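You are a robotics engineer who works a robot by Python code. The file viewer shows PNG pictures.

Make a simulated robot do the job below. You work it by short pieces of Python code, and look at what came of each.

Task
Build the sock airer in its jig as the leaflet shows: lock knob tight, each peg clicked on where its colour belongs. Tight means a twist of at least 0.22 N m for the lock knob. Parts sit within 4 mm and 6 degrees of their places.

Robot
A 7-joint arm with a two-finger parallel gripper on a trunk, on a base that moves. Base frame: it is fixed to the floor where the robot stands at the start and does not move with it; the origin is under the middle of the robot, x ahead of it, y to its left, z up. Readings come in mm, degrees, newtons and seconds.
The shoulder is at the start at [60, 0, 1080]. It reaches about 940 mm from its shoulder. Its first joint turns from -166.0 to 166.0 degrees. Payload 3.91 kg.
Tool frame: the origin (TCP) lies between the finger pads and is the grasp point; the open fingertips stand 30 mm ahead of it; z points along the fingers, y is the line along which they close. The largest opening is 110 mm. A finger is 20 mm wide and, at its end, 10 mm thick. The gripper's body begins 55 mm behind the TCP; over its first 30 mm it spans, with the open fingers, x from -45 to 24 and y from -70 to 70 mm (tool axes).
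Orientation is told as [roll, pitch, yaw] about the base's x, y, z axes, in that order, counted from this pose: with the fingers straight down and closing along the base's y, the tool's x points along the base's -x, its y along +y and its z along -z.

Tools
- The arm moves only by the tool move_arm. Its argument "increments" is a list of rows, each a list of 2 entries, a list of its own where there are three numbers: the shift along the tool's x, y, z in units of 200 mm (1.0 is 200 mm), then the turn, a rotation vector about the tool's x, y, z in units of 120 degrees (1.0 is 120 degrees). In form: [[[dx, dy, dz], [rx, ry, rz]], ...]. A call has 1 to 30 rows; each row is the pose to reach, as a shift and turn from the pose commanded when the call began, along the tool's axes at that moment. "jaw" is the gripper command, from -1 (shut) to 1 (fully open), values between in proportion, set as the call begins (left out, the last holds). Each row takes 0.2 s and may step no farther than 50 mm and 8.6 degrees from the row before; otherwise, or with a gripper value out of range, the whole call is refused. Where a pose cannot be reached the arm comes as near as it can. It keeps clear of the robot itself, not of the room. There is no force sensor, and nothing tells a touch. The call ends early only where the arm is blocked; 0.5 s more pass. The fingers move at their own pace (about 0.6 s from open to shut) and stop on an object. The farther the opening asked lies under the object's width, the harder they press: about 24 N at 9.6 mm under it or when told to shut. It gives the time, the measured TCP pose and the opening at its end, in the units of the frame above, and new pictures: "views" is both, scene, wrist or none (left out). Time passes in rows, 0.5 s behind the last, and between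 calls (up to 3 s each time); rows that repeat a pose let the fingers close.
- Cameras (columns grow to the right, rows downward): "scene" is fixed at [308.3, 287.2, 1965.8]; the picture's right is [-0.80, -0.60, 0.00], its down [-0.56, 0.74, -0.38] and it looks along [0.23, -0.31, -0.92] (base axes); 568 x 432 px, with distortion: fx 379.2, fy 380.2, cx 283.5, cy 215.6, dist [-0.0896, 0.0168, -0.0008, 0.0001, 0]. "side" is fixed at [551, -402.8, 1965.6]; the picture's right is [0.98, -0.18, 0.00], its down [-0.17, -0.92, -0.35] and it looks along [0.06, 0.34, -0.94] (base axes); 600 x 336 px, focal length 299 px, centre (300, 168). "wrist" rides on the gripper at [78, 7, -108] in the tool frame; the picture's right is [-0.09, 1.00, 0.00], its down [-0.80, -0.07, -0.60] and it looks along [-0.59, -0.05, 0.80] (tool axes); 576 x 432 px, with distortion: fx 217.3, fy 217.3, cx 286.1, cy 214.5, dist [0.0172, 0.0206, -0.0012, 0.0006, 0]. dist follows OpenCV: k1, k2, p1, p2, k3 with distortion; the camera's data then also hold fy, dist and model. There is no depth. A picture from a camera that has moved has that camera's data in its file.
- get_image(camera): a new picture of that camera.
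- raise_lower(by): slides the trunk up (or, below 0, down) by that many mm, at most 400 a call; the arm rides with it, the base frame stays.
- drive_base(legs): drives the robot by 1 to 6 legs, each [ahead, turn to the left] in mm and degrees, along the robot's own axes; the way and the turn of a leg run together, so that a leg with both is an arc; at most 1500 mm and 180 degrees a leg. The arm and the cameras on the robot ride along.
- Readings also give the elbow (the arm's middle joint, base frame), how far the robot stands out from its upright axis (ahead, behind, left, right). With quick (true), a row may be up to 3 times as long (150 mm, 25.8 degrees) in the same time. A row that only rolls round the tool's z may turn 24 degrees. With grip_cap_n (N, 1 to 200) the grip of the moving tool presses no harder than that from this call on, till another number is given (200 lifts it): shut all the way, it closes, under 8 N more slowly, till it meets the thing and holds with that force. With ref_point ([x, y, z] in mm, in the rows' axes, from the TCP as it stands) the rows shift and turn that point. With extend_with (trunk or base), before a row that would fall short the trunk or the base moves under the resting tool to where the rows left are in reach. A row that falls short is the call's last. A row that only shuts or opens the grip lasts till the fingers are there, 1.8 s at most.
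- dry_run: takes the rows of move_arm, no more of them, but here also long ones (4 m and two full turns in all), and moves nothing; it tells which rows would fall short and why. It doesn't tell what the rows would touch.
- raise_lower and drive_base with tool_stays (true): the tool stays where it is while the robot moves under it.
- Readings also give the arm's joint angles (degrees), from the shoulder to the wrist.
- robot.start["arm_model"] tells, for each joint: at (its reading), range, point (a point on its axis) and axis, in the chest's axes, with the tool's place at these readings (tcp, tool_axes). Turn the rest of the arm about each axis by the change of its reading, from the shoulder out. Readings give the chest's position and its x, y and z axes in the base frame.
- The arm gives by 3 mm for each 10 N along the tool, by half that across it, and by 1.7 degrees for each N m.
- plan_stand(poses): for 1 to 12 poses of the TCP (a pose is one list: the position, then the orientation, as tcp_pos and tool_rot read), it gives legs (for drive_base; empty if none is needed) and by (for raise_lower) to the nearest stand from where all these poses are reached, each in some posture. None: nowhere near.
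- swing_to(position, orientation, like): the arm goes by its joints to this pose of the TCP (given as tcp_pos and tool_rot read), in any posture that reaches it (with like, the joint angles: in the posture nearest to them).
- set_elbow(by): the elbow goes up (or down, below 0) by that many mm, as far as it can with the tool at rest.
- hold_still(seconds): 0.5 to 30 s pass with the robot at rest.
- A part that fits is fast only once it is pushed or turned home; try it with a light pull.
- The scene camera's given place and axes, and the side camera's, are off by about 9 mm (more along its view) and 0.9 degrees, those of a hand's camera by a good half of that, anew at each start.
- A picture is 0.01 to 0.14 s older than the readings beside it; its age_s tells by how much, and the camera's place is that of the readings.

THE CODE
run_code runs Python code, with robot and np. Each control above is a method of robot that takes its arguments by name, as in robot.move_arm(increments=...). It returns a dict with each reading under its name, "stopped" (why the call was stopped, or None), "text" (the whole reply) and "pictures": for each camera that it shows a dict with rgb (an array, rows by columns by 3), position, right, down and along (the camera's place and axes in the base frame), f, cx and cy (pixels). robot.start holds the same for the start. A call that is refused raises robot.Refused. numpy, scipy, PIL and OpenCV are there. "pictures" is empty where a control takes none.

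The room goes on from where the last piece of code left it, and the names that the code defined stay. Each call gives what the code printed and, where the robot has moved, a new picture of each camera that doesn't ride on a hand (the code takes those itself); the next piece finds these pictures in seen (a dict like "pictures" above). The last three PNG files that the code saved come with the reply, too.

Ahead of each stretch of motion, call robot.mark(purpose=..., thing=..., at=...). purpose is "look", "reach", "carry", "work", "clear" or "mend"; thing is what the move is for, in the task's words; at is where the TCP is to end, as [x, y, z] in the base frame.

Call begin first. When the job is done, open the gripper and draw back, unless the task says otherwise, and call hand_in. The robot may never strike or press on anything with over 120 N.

Request:
begin()

```text
The code runs in /workdir/runs/start0.
time_s: 0.0
tcp_pos: [263.0, -349.3, 1193.5]
tool_rot: [0.0, -0.1, 0.0]
finger_gap: 109.9
joint angles: [-46.3, -22.2, -87.6, 103.1, -22.6, 78.8, -36.4]
elbow: [-12.8, -127.1, 1434.5]
trunk travel left (down, up): [-525.0, 85.0]
robot x, y, heading: [3.7, 0.3, -0.0]
stands out: [317.0, 250.0, 258.0, 419.0]
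chest position: [1.2, -1.1, 1079.6]
chest axes: [[1.0, 0.0, 0.0], [0.0, 1.0, 0.0], [0.0, 0.0, 1.0]]
at 0 s; pictures: scene, side
```

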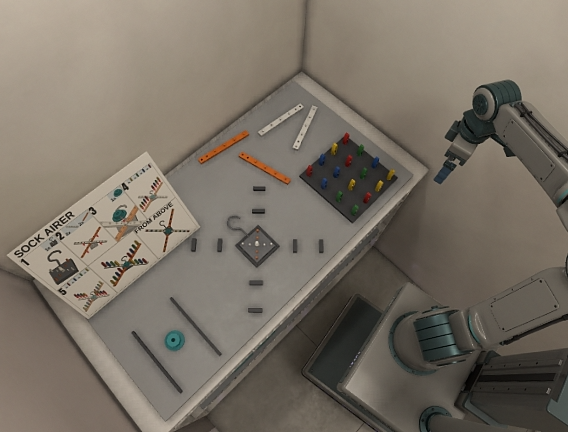

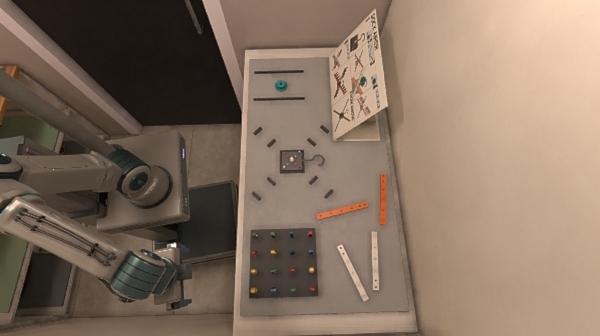

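```python
from PIL import Image
import cv2, json
print(robot.start.keys())
print({k:v for k,v in robot.start.items() if k not in ('pictures',)})
for c,p in robot.start['pictures'].items():
    print(c,{k:v for k,v in p.items() if k!='rgb'})
def save(p,name,box=None,s=3):
    im=Image.fromarray(p['rgb'] if isinstance(p,dict) else p)
    if box: im=im.crop(box)
    im=im.resize((int(im.width*s),int(im.height*s)),Image.BICUBIC)
    im.save(name)
S=robot.start['pictures']
save(S['scene'],'a.png',(0,140,220,330),6)
save(S['scene'],'b.png',(120,80,420,400),4)
save(S['side'],'c.png',(220,0,430,336),4)
```

```text
dict_keys(['stopped', 'text', 'time_s', 'tcp_pos', 'tool_rot', 'finger_gap', 'joint angles', 'elbow', 'trunk travel left (down, up)', 'robot x, y, heading', 'stands out', 'chest position', 'chest axes', 'pictures', 'arm_model'])
{'stopped': None, 'text': 'time_s: 0.0\ntcp_pos: [263.0, -349.3, 1193.5]\ntool_rot: [0.0, -0.1, 0.0]\nfinger_gap: 109.9\njoint angles: [-46.3, -22.2, -87.6, 103.1, -22.6, 78.8, -36.4]\nelbow: [-12.8, -127.1, 1434.5]\ntrunk travel left (down, up): [-525.0, 85.0]\nrobot x, y, heading: [3.7, 0.3, -0.0]\nstands out: [317.0, 250.0, 258.0, 419.0]\nchest position: [1.2, -1.1, 1079.6]\nchest axes: [[1.0, 0.0, 0.0], [0.0, 1.0, 0.0], [0.0, 0.0, 1.0]]', 'time_s': 0.0, 'tcp_pos': [263.0, -349.3, 1193.5], 'tool_rot': [0.0, -0.1, 0.0], 'finger_gap': 109.9, 'joint angles': [-46.3, -22.2, -87.6, 103.1, -22.6, 78.8, -36.4], 'elbow': [-12.8, -127.1, 1434.5], 'trunk travel left (down, up)': [-525.0, 85.0], 'robot x, y, heading': [3.7, 0.3, -0.0], 'stands out': [317.0, 250.0, 258.0, 419.0], 'chest position': [1.2, -1.1, 1079.6], 'chest axes': [[1.0, 0.0, 0.0], [0.0, 1.0, 0.0], [0.0, 0.0, 1.0]], 'arm_model': {'at': [-46.29, -22.15, -87.55, 103.07, -22.59, 78.77, -36.45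], 'range': [[-164.0, 164.0], [-84.0, 118.0], [-147.0, 147.0], [2.0, 147.0], [-164.0, 164.0], [-115.0, 115.0], [-172.0, 172.0]], 'point': [[60.0, 0.0, -159.9], [60.0, 0.1, 0.1], [30.3, -31.0, 105.6], [-10.7, -128.5, 352.6], [74.5, -209.5, 365.2], [262.3, -348.3, 319.0], [262.4, -348.3, 249.0]], 'axis': [[0.0, 0.0, -1.0], [-0.7229, 0.6909, 0.0], [-0.2605, -0.2725, 0.9262], [0.6085, 0.6984, 0.3767], [0.7891, -0.5829, -0.1938], [0.5942, 0.8043, -0.0002], [0.0006, -0.0007, -1.0]], 'slides': [False, False, False, False, False, False, False], 'tcp': [262.5, -348.4, 114.0], 'tool_axes': [[-1.0, 0.0001, -0.0006], [0.0001, 1.0, -0.0007], [0.0006, -0.0007, -1.0]]}}
scene {'position': array([ 308.3,  287.2, 1965.8]), 'right': array([-0.7994, -0.6008,  0.    ]), 'down': array([-0.5553,  0.7389, -0.3817]), 'along': array([ 0.2293, -0.3052, -0.9243]), 'f': 379.2, 'cx': 283.5, 'cy': 215.6, 'fy': 380.2, 'dist': array([-0.0896,  0.0168, -0.0008,  0.0001,  0.    ]), 'model': 'radial', 'age_s': 0.075}
wrist {'position': array([ 184.4, -341.4, 1301.9]), 'right': array([8.87e-02, 9.96e-01, 9.00e-04]), 'down': array([ 0.8003, -0.0718,  0.5953]), 'along': array([ 0.593 , -0.0521, -0.8035]), 'f': 217.3, 'cx': 286.1, 'cy': 214.5, 'fy': 217.3, 'dist': array([ 0.0172,  0.0206, -0.0012,  0.0006,  0.    ]), 'model': 'radial', 'age_s': 0.026}
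side {'position': array([ 551. , -402.8, 1965.6]), 'right': array([ 0.9836, -0.1804,  0.    ]), 'down': array([-0.1693, -0.923 , -0.3455]), 'along': array([ 0.0623,  0.3399, -0.9384]), 'f': 299.4, 'cx': 300.0, 'cy': 168.0, 'age_s': 0.078}
at 0 s; pictures: a.png, b.png, c.png
```

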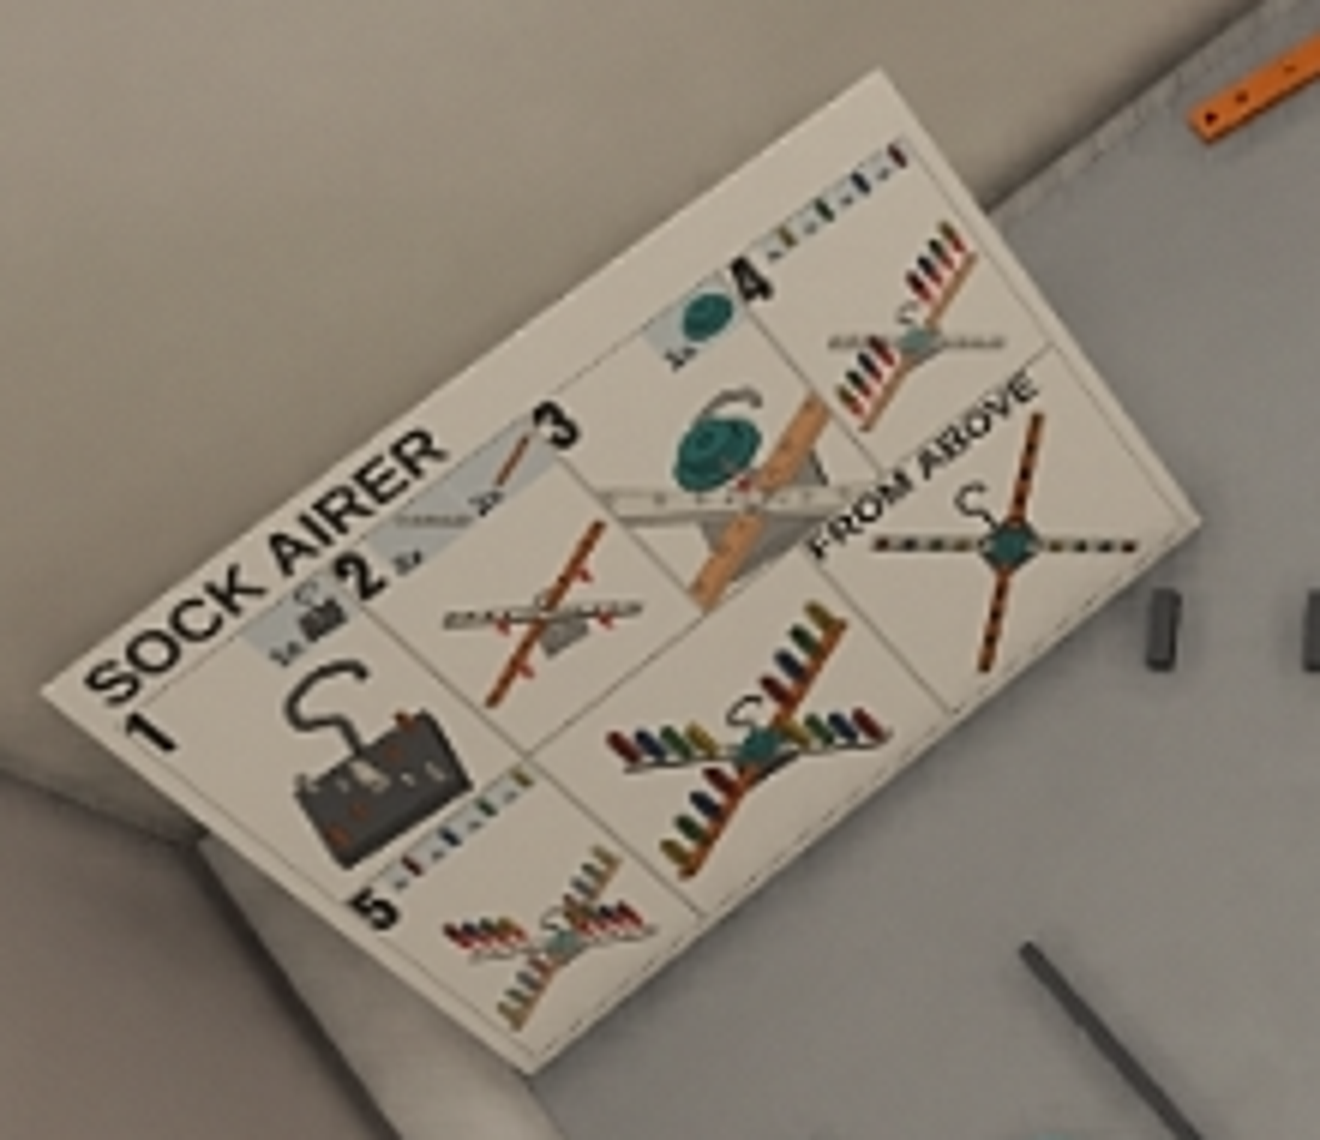

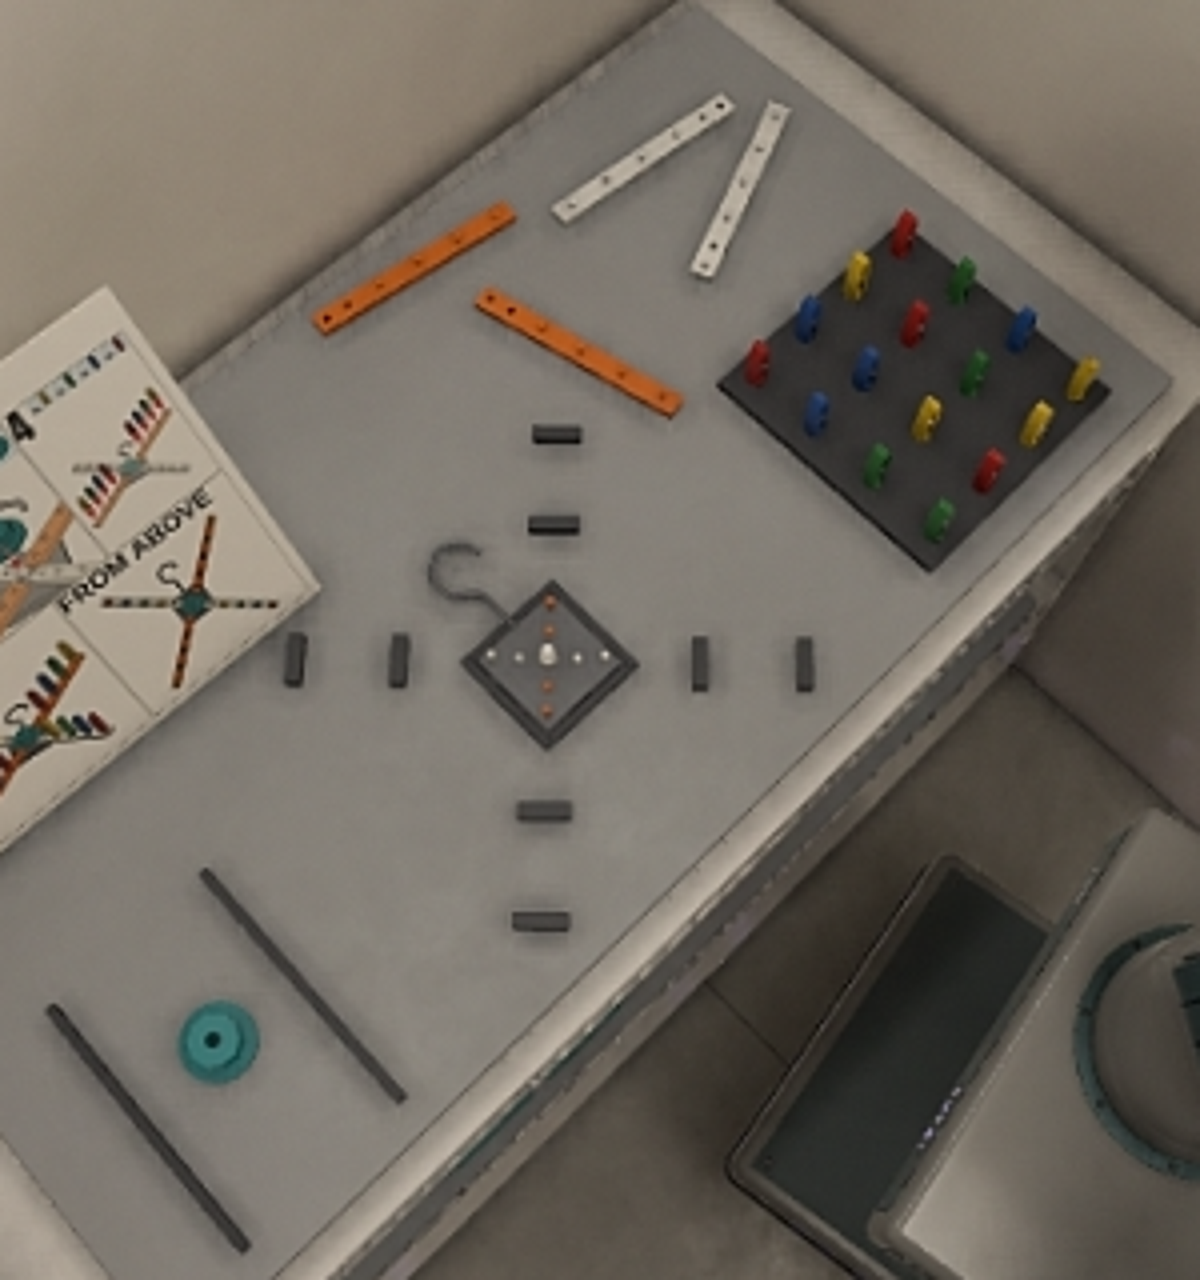

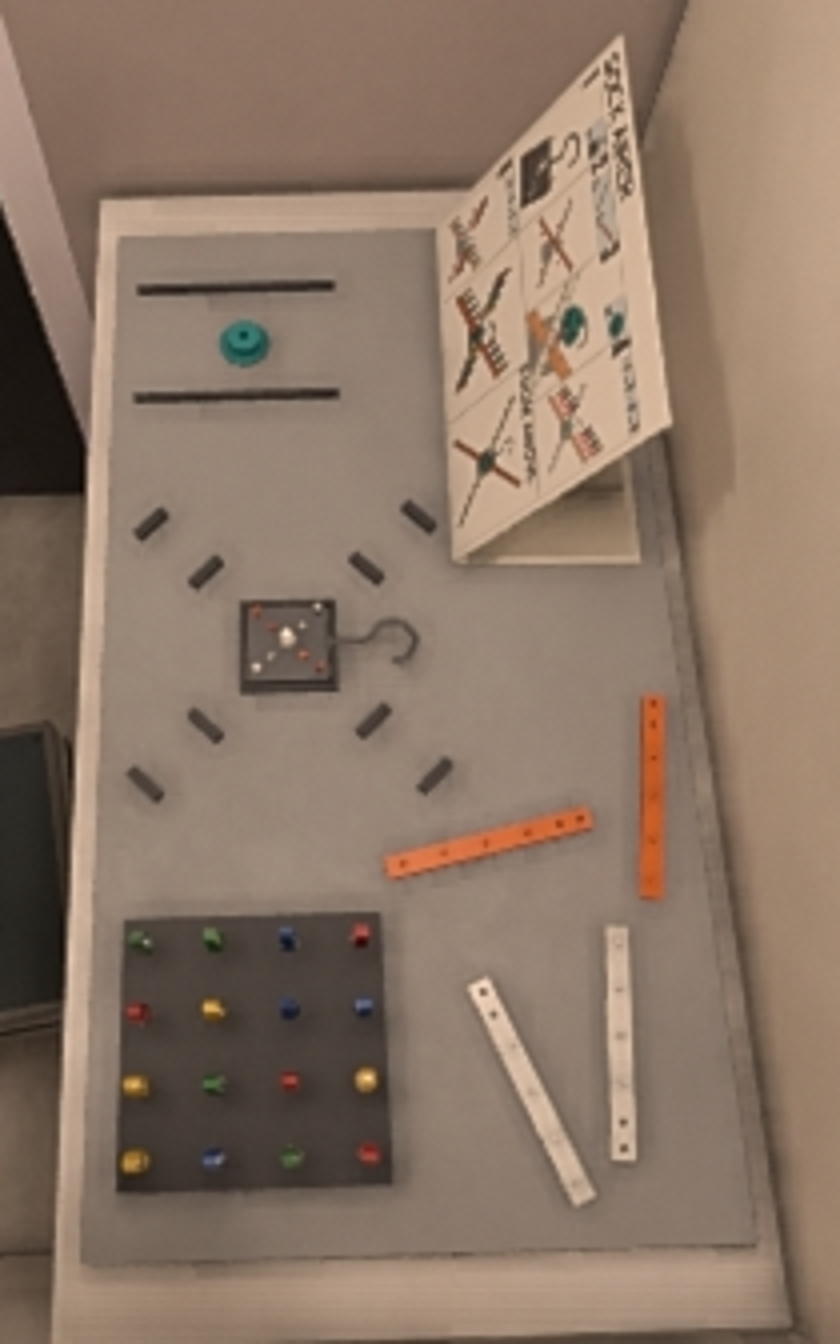

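```python
def grab(cam,n=1):
    ps=[robot.get_image(camera=cam)['pictures'][cam] for _ in range(n)]
    p=dict(ps[-1]); p['rgb']=np.clip(np.mean([q['rgb'].astype(float) for q in ps],0)+0.5,0,255).astype(np.uint8)
    return p
sc0=grab('scene',8); sd0=grab('side',8); w0=grab('wrist',4)
r=robot.get_image(camera='wrist'); print({k:v for k,v in r.items() if k!='pictures'})
# rectify leaflet
src=np.float32([[40/6+0,692/6+140],[880/6,66/6+140],[1202/6,520/6+140],[532/6,1075/6+140]])-0.5
H=cv2.getPerspectiveTransform(src,np.float32([[0,0],[1500,0],[1500,1000],[0,1000]]))
im=cv2.warpPerspective(sc0['rgb'],H,(1500,1000),flags=cv2.INTER_LANCZOS4)
Image.fromarray(np.clip(im*1.3,0,255).astype(np.uint8)).save('a.png')
save(w0,'b.png',None,2.5)
```

```text
{'stopped': None, 'text': 'taken', 'taken': ''}
at 0 s; pictures: a.png, b.png
```

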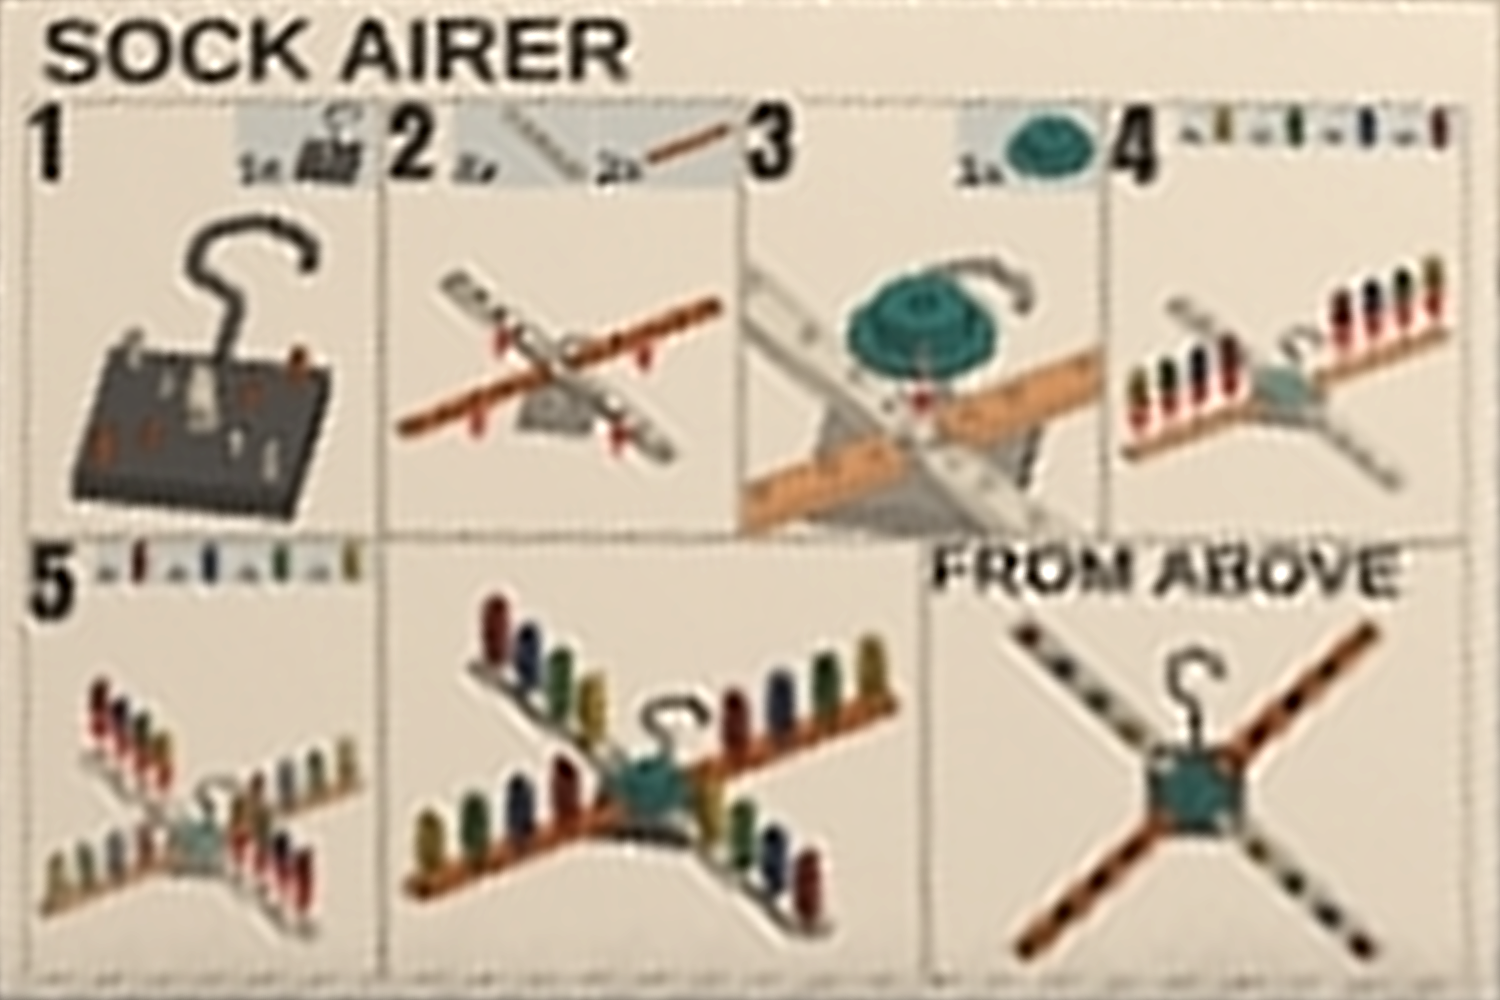

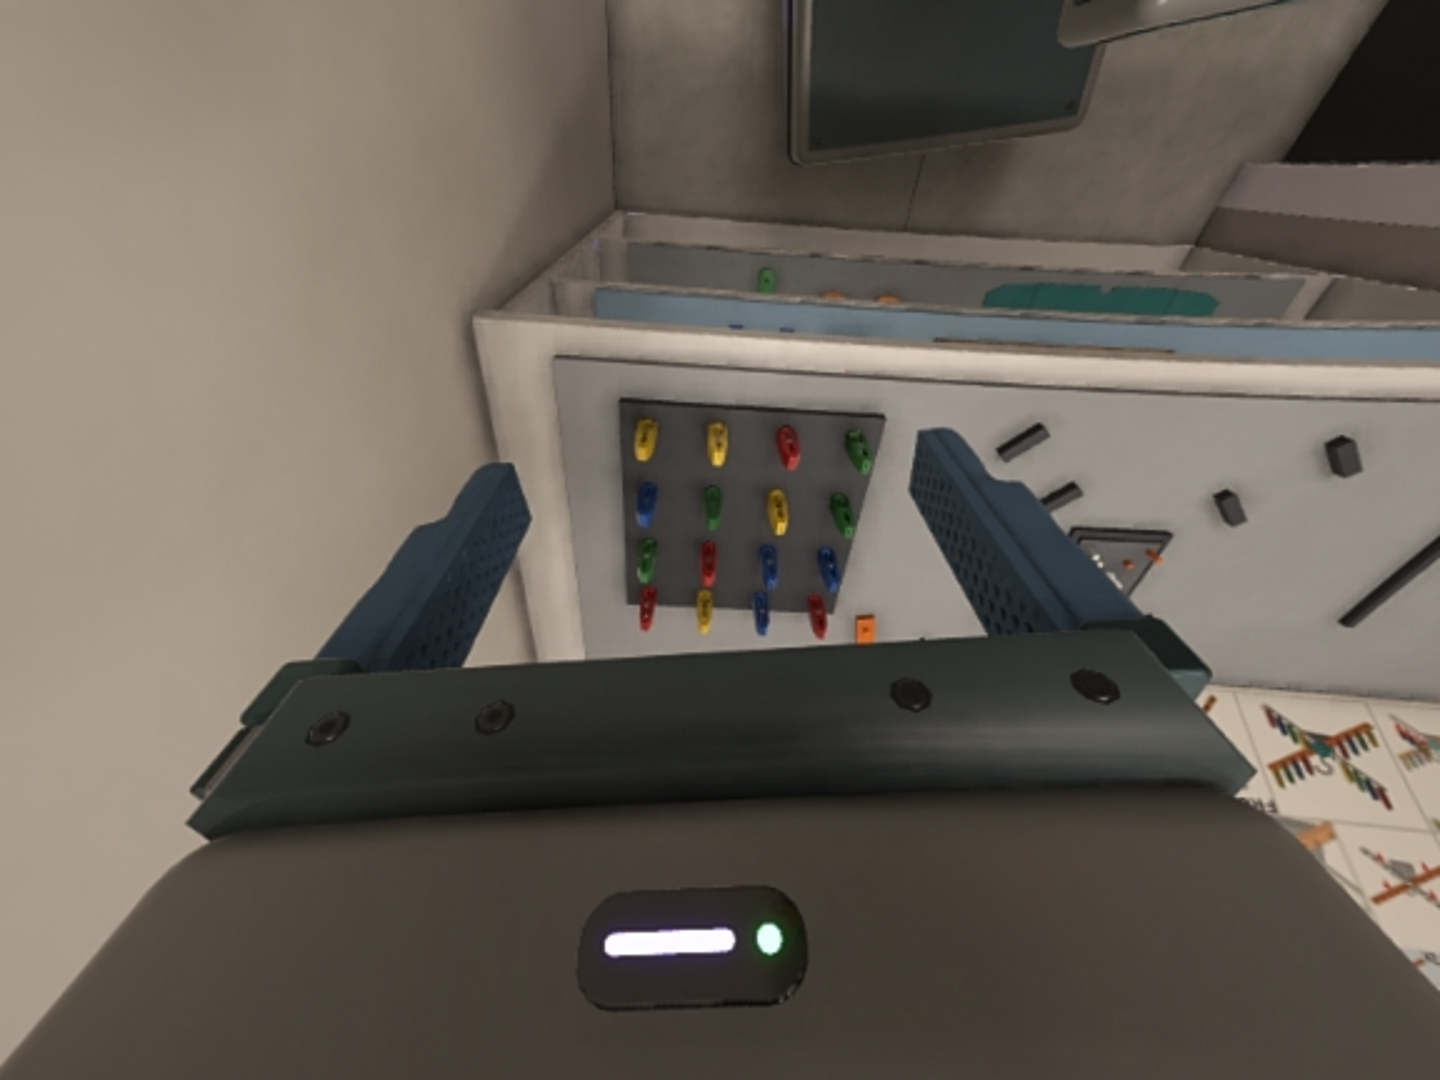

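```python
from PIL import ImageDraw
def zoom(p,box,s,name=None,grid=10,gain=1.0,pts=None):
    rgb=p['rgb'] if isinstance(p,dict) else p
    im=Image.fromarray(np.clip(rgb.astype(float)*gain,0,255).astype(np.uint8)).crop(box)
    im=im.resize((int(im.width*s),int(im.height*s)),Image.BICUBIC)
    d=ImageDraw.Draw(im)
    if grid:
        for x in range((box[0]//grid+1)*grid,box[2],grid):
            X=(x-box[0]+0.5)*s; d.line([X,0,X,8],fill=(255,255,0)); d.text((X+2,8),str(x),fill=(255,255,0))
        for y in range((box[1]//grid+1)*grid,box[3],grid):
            Y=(y-box[1]+0.5)*s; d.line([0,Y,8,Y],fill=(255,255,0)); d.text((10,Y-5),str(y),fill=(255,255,0))
    if pts is not None:
        for q in pts:
            X=(q[0]-box[0]+0.5)*s;Y=(q[1]-box[1]+0.5)*s
            d.line([X-4,Y,X+4,Y],fill=(0,255,255)); d.line([X,Y-4,X,Y+4],fill=(0,255,255))
    if name: im.save(name)
    return im
def Rcam(p):
    R=np.array([p['right'],p['down'],p['along']],float)
    u,s,vt=np.linalg.svd(R); return u@vt
def Kd(p):
    return np.array([[p['f'],0,p['cx']],[0,p.get('fy',p['f']),p['cy']],[0,0,1.]]), np.array(p.get('dist',np.zeros(5)),float)
def proj(p,X):
    X=np.atleast_2d(np.array(X,float)); c=(X-p['position'])@Rcam(p).T
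    K,D=Kd(p); x=c[:,0]/c[:,2]; y=c[:,1]/c[:,2]; r2=x*x+y*y
    k=1+D[0]*r2+D[1]*r2**2+D[4]*r2**3
    xd=x*k+2*D[2]*x*y+D[3]*(r2+2*x*x); yd=y*k+D[2]*(r2+2*y*y)+2*D[3]*x*y
    return np.c_[K[0,0]*xd+K[0,2],K[1,1]*yd+K[1,2]]
def ray(p,uv):
    K,D=Kd(p); uv=np.atleast_2d(np.array(uv,float))
    n=cv2.undistortPointsIter(uv.reshape(-1,1,2),K,D,None,None,(3,50,1e-10)).reshape(-1,2)
    d=np.c_[n,np.ones(len(n))]@Rcam(p); return d/np.linalg.norm(d,axis=1,keepdims=True)
def onz(p,uv,z):
    d=ray(p,uv); t=(z-p['position'][2])/d[:,2]; return p['position']+d*t[:,None]
def tri(obs):
    A=np.zeros((3,3));b=np.zeros(3)
    for p,uv in obs:
        d=ray(p,uv)[0]; M=np.eye(3)-np.outer(d,d); A+=M;b+=M@p['position']
    X=np.linalg.solve(A,b); return X,[np.round(proj(p,X)[0]-uv,1) for p,uv in obs]
zoom(sc0,(180,170,340,320),8,'a.png',gain=1.3)
zoom(sc0,(190,95,400,230),7,'b.png',gain=1.3)
zoom(sd0,(240,115,400,310),7,'c.png',gain=1.3)
```

```text
at 0 s; pictures: a.png, b.png, c.png
```

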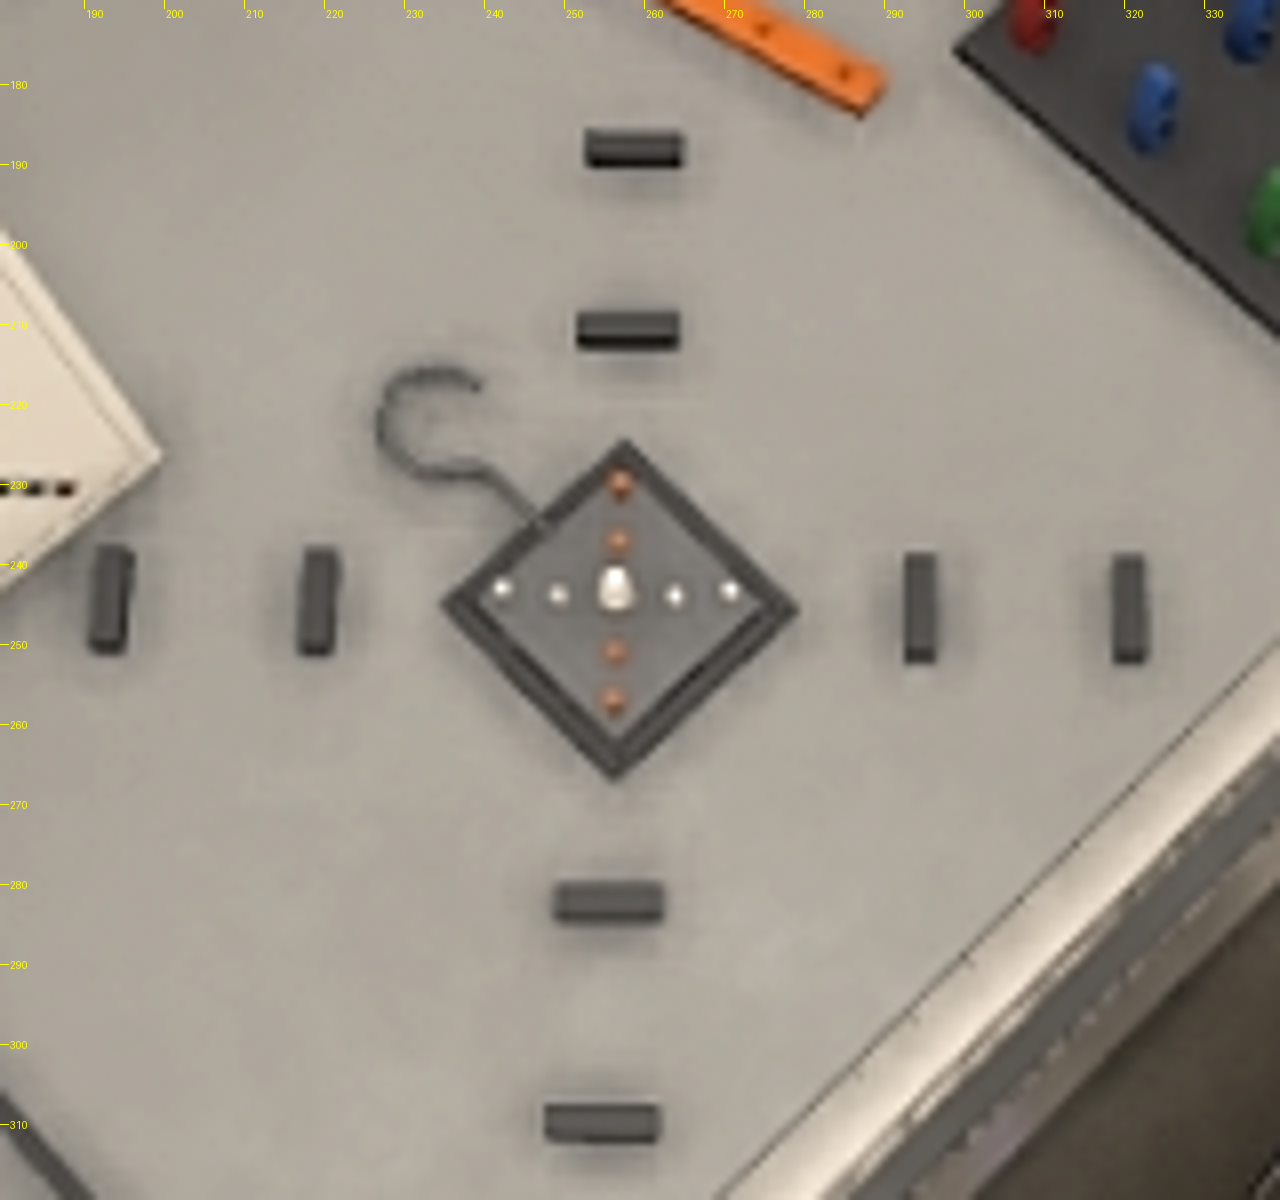

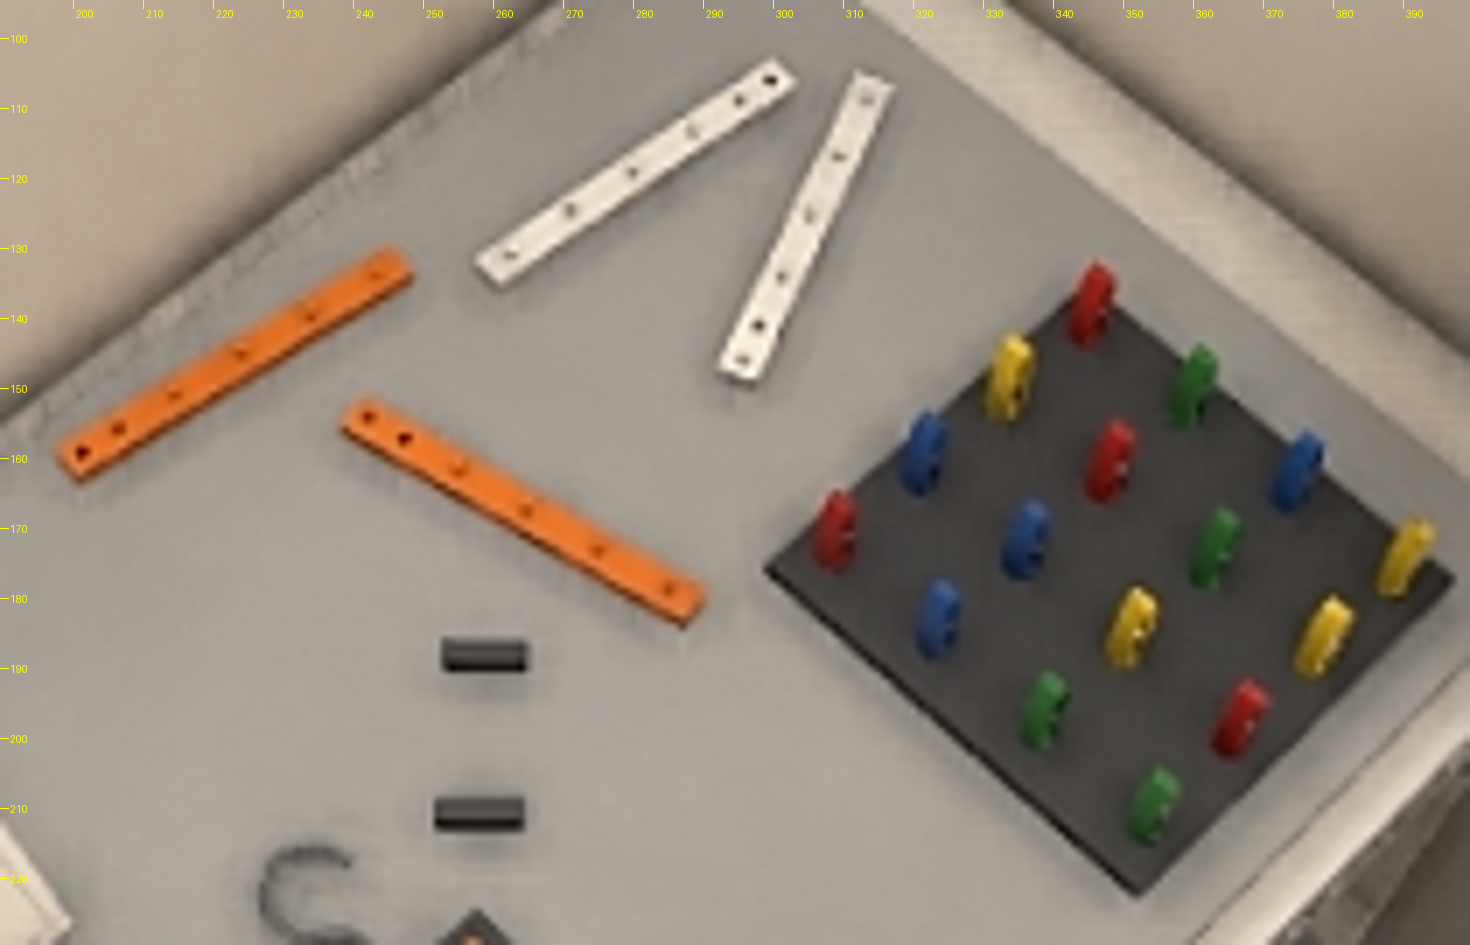

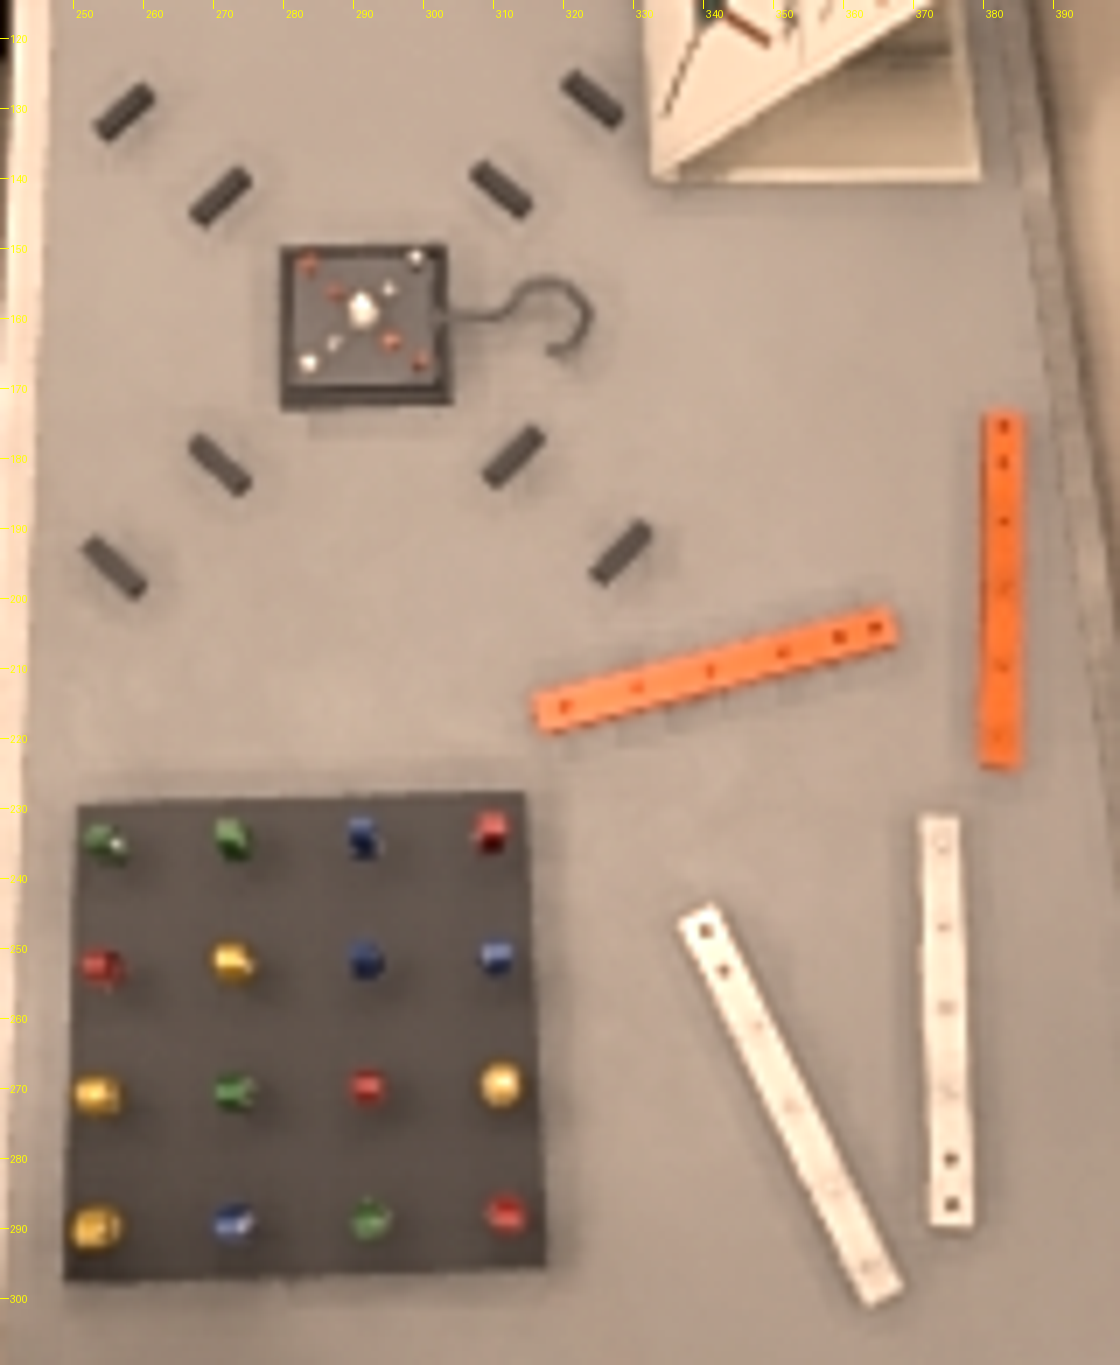

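```python
def z2(box,s,X,Y): return np.array([box[0]+X/s-0.5,box[1]+Y/s-0.5])
A=lambda X,Y:z2((180,170),8,X,Y); B=lambda X,Y:z2((190,95),7,X,Y); C=lambda X,Y:z2((240,115),7,X,Y)
W=lambda X,Y:z2((0,0),2.5,X,Y)
F={
'stud':(A(616,580),C(362,305)),
'pinO_far_out':(A(620,482),C(421,361)),'pinO_far_in':(A(618,540),C(391,341)),
'pinO_near_out':(A(613,698),C(308,263)),'pinO_near_in':(A(615,652),C(336,291)),
'pinW_far_out':(A(502,587),C(416,258)),'pinW_far_in':(A(559,594),C(389,289)),
'pinW_near_out':(A(731,590),C(308,361)),'pinW_near_in':(A(675,595),C(334,343)),
'supO_far_out':(A(634,143),C(621,552)),'supO_far_in':(A(628,324),C(514,456)),
'supO_near_out':(A(602,1120),C(125,111)),'supO_near_in':(A(608,899),C(220,196)),
'supW_far_out':(A(112,594),C(592,98)),'supW_far_in':(A(319,594),C(501,188)),
'supW_near_out':(A(1129,602),C(114,567)),'supW_near_in':(A(920,600),C(220,464)),
'O1_h0':(B(368,416),C(875,628)),'O1_h1':(B(404,438),C(839,637)),'O1_h2':(B(459,469),C(783,653)),'O1_h5':(B(669,588),C(566,706)),
'O2_h0':(B(82,452),C(1004,426)),'O2_h1':(B(118,429),C(1003,462)),'O2_h2':(B(175,396),C(1003,521)),'O2_h5':(B(376,275),C(1000,735)),
'W1_h0':(B(744,360),C(706,930)),'W1_h1':(B(759,325),C(724,971)),'W1_h5':(B(866,98),C(870,1267)),
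'W2_h0':(B(770,80),C(952,1204)),'W2_h1':(B(739,100),C(951,1159)),'W2_h5':(B(511,256),C(942,845)),
'tray_a':(B(764,566),C(526,792),W(834,613)),'tray_b':(B(1137,893),C(77,804),W(885,418)),'tray_c':(B(1455,577),C(64,1281),W(620,402)),
'knob':(z2((120,80),4,213,1040),z2((220,0),4,244,335)),
'leaf_br':(z2((0,140),6,1202,520),C(655,180)),
'leaf_tr':(z2((0,140),6,880,66),z2((220,0),4,672,427)),
'leaf_tl':(z2((0,140),6,40,692),z2((220,0),4,622,36)),
'leaf_bl':(z2((0,140),6,532,1075),z2((220,0),4,436,228)),
}
P0={}
for k,v in F.items():
    X,e=tri(list(zip([sc0,sd0,w0],v))); P0[k]=X; print(k,X.round(1),e)
```

```text
stud [596.3  43.1 864.4] [array([-0.4, -0.1]), array([-0.2,  0.1])]
pinO_far_out [623.6   8.1 852.4] [array([-0.4, -0.2]), array([-0.3,  0.2])]
pinO_far_in [610.1  25.7 846.5] [array([-0.2, -0.1]), array([-0.1,  0.1])]
pinO_near_out [570.6  78.5 854.4] [array([-0.4, -0.1]), array([-0.2,  0.1])]
pinO_near_in [583.6  62.1 845.5] [array([-0.4, -0.1]), array([-0.3,  0.2])]
pinW_far_out [632.2  69.9 855.5] [array([-0.4, -0.1]), array([-0.3,  0.2])]
pinW_far_in [614.4  57.1 847.7] [array([-0.2, -0.1]), array([-0.2,  0.1])]
pinW_near_out [560.6  18.1 856.7] [array([-0.4, -0.1]), array([-0.3,  0.2])]
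pinW_near_in [578.   30.2 847.3] [array([-0.1, -0. ]), array([-0.1,  0.1])]
supO_far_out [ 715.2 -117.2  836.3] [array([0., 0.]), array([ 0., -0.])]
supO_far_in [667.  -51.6 836.2] [array([-0.2, -0.1]), array([-0.1,  0.1])]
supO_near_out [478.4 203.9 837. ] [array([-0.5, -0.2]), array([-0.3,  0.2])]
supO_near_in [526.9 137.9 837.6] [array([-0.3, -0.1]), array([-0.2,  0.1])]
supW_far_out [757.  161.2 838.8] [array([-0.2, -0.1]), array([-0.1,  0.1])]
supW_far_in [691.5 112.1 839.8] [array([-0.2, -0.1]), array([-0.1,  0.1])]
supW_near_out [436.4 -75.8 839.3] [array([-0.1, -0. ]), array([-0.1,  0. ])]
supW_near_in [502.6 -27.3 839.4] [array([-0.2, -0.1]), array([-0.2,  0.1])]
O1_h0 [ 843.3 -184.5  834.4] [array([-0.1, -0.1]), array([-0.1,  0.1])]
O1_h1 [ 822.2 -185.8  833.1] [array([-0.3, -0.1]), array([-0.3,  0.2])]
O1_h2 [ 789.9 -188.7  832. ] [array([-0.3, -0.1]), array([-0.3,  0.2])]
O1_h5 [ 666.5 -196.5  835.4] [array([-0.3, -0.1]), array([-0.3,  0.2])]
O2_h0 [945.  -83.9 833.9] [array([-0.3, -0.1]), array([-0.2,  0.2])]
O2_h1 [ 938.8 -104.5  834.1] [array([-0.2, -0.1]), array([-0.2,  0.1])]
O2_h2 [ 930.5 -137.2  830.5] [array([-0.2, -0.1]), array([-0.2,  0.1])]
O2_h5 [ 895.9 -253.5  829.9] [array([-0.2, -0.1]), array([-0.2,  0.1])]
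W1_h0 [ 715.5 -325.   829.7] [array([-0.3, -0.1]), array([-0.2,  0.1])]
W1_h1 [ 720.9 -346.6  829.5] [array([-0., -0.]), array([-0.,  0.])]
W1_h5 [ 761.1 -499.1  824.5] [array([0., 0.]), array([ 0., -0.])]
W2_h0 [ 809.1 -478.2  824. ] [array([-0.1, -0. ]), array([-0.1,  0. ])]
W2_h1 [ 814.3 -457.4  824.3] [array([-0., -0.]), array([-0.,  0.])]
W2_h5 [ 849.2 -304.7  828. ] [array([-0.4, -0.2]), array([-0.3,  0.2])]
tray_a [ 638.4 -238.6  841.2] [array([ 0.3, -2.2]), array([ 0.5, -0.1]), array([ 1.8, -2.2])]
tray_b [ 401.8 -202.5  836.9] [array([-0.1, -1.1]), array([0.5, 0.3]), array([ 1.9, -1.9])]
tray_c [ 365.8 -436.   837.6] [array([ 0.5, -1.4]), array([0.4, 1.1]), array([ 3.4, -1.6])]
knob [611.4 414.4 843.8] [array([-0.4, -0.2]), array([-0.2,  0.2])]
leaf_br [783.4 104.  832.1] [array([-0.3, -0.1]), array([-0.2,  0.1])]
leaf_tr [ 933.7   72.9 1100.8] [array([-0.3, -0.2]), array([-0.2,  0.2])]
leaf_tl [1008.9  499.2 1100.9] [array([0.2, 0.1]), array([ 0.1, -0.1])]
leaf_bl [857.4 530.5 831.3] [array([-0.1, -0. ]), array([-0.1,  0.1])]
at 0 s; pictures: none, as the robot has not moved
```

```python
from scipy.spatial.transform import Rotation as Rot
R0=np.diag([-1.,1,-1])
def rpy2R(r): return Rot.from_euler('xyz',r,degrees=True).as_matrix()@R0
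def R2rpy(R): return Rot.from_matrix(R@R0.T).as_euler('xyz',degrees=True)
zoom(sc0,(280,240,568,432),5,'a.png',gain=1.5,grid=20)
zoom(sd0,(0,100,300,336),5,'b.png',gain=1.5,grid=20)
print(onz(w0,[W(475,315),W(1000,345),W(1435,362)],825))
print(onz(sd0,[z2((220,0),4,100,200),z2((220,0),4,52,1340)],825))
print(onz(w0,[W(795,162),W(1083,125)],200))
for ps in ([[920,-169,858,0,0,-90+75]],[[920,-169,858,0,0,-16],[829,-391,858,0,0,-13],[738,-412,858,0,0,15]],[[920,-169,858,0,0,74],[829,-391,858,0,0,77],[738,-412,858,0,0,-75],[611,414,860,0,0,0],[756,161,870,0,0,36],[390,-220,870,0,0,0]]):
    print(robot.plan_stand(poses=ps))
```

```text
[[ 289.10783184 -552.16186227  825.        ]
 [ 353.54456044 -111.84374535  825.        ]
 [ 410.22211768  236.6641103   825.        ]]
[[ 475.57618696  648.14078033  825.        ]
 [ 295.16299625 -536.73653778  825.        ]]
[[ 240.05279027 -215.29748908  200.        ]
 [ 243.11317097  234.84685129  200.        ]]
{'stopped': None, 'text': 'legs: None\nby: None', 'legs': None, 'by': None, 'pictures': {}}
{'stopped': None, 'text': 'legs: None\nby: None', 'legs': None, 'by': None, 'pictures': {}}
{'stopped': None, 'text': 'legs: None\nby: None', 'legs': None, 'by': None, 'pictures': {}}
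at 0 s; pictures: scene, side, a.png, b.png
```

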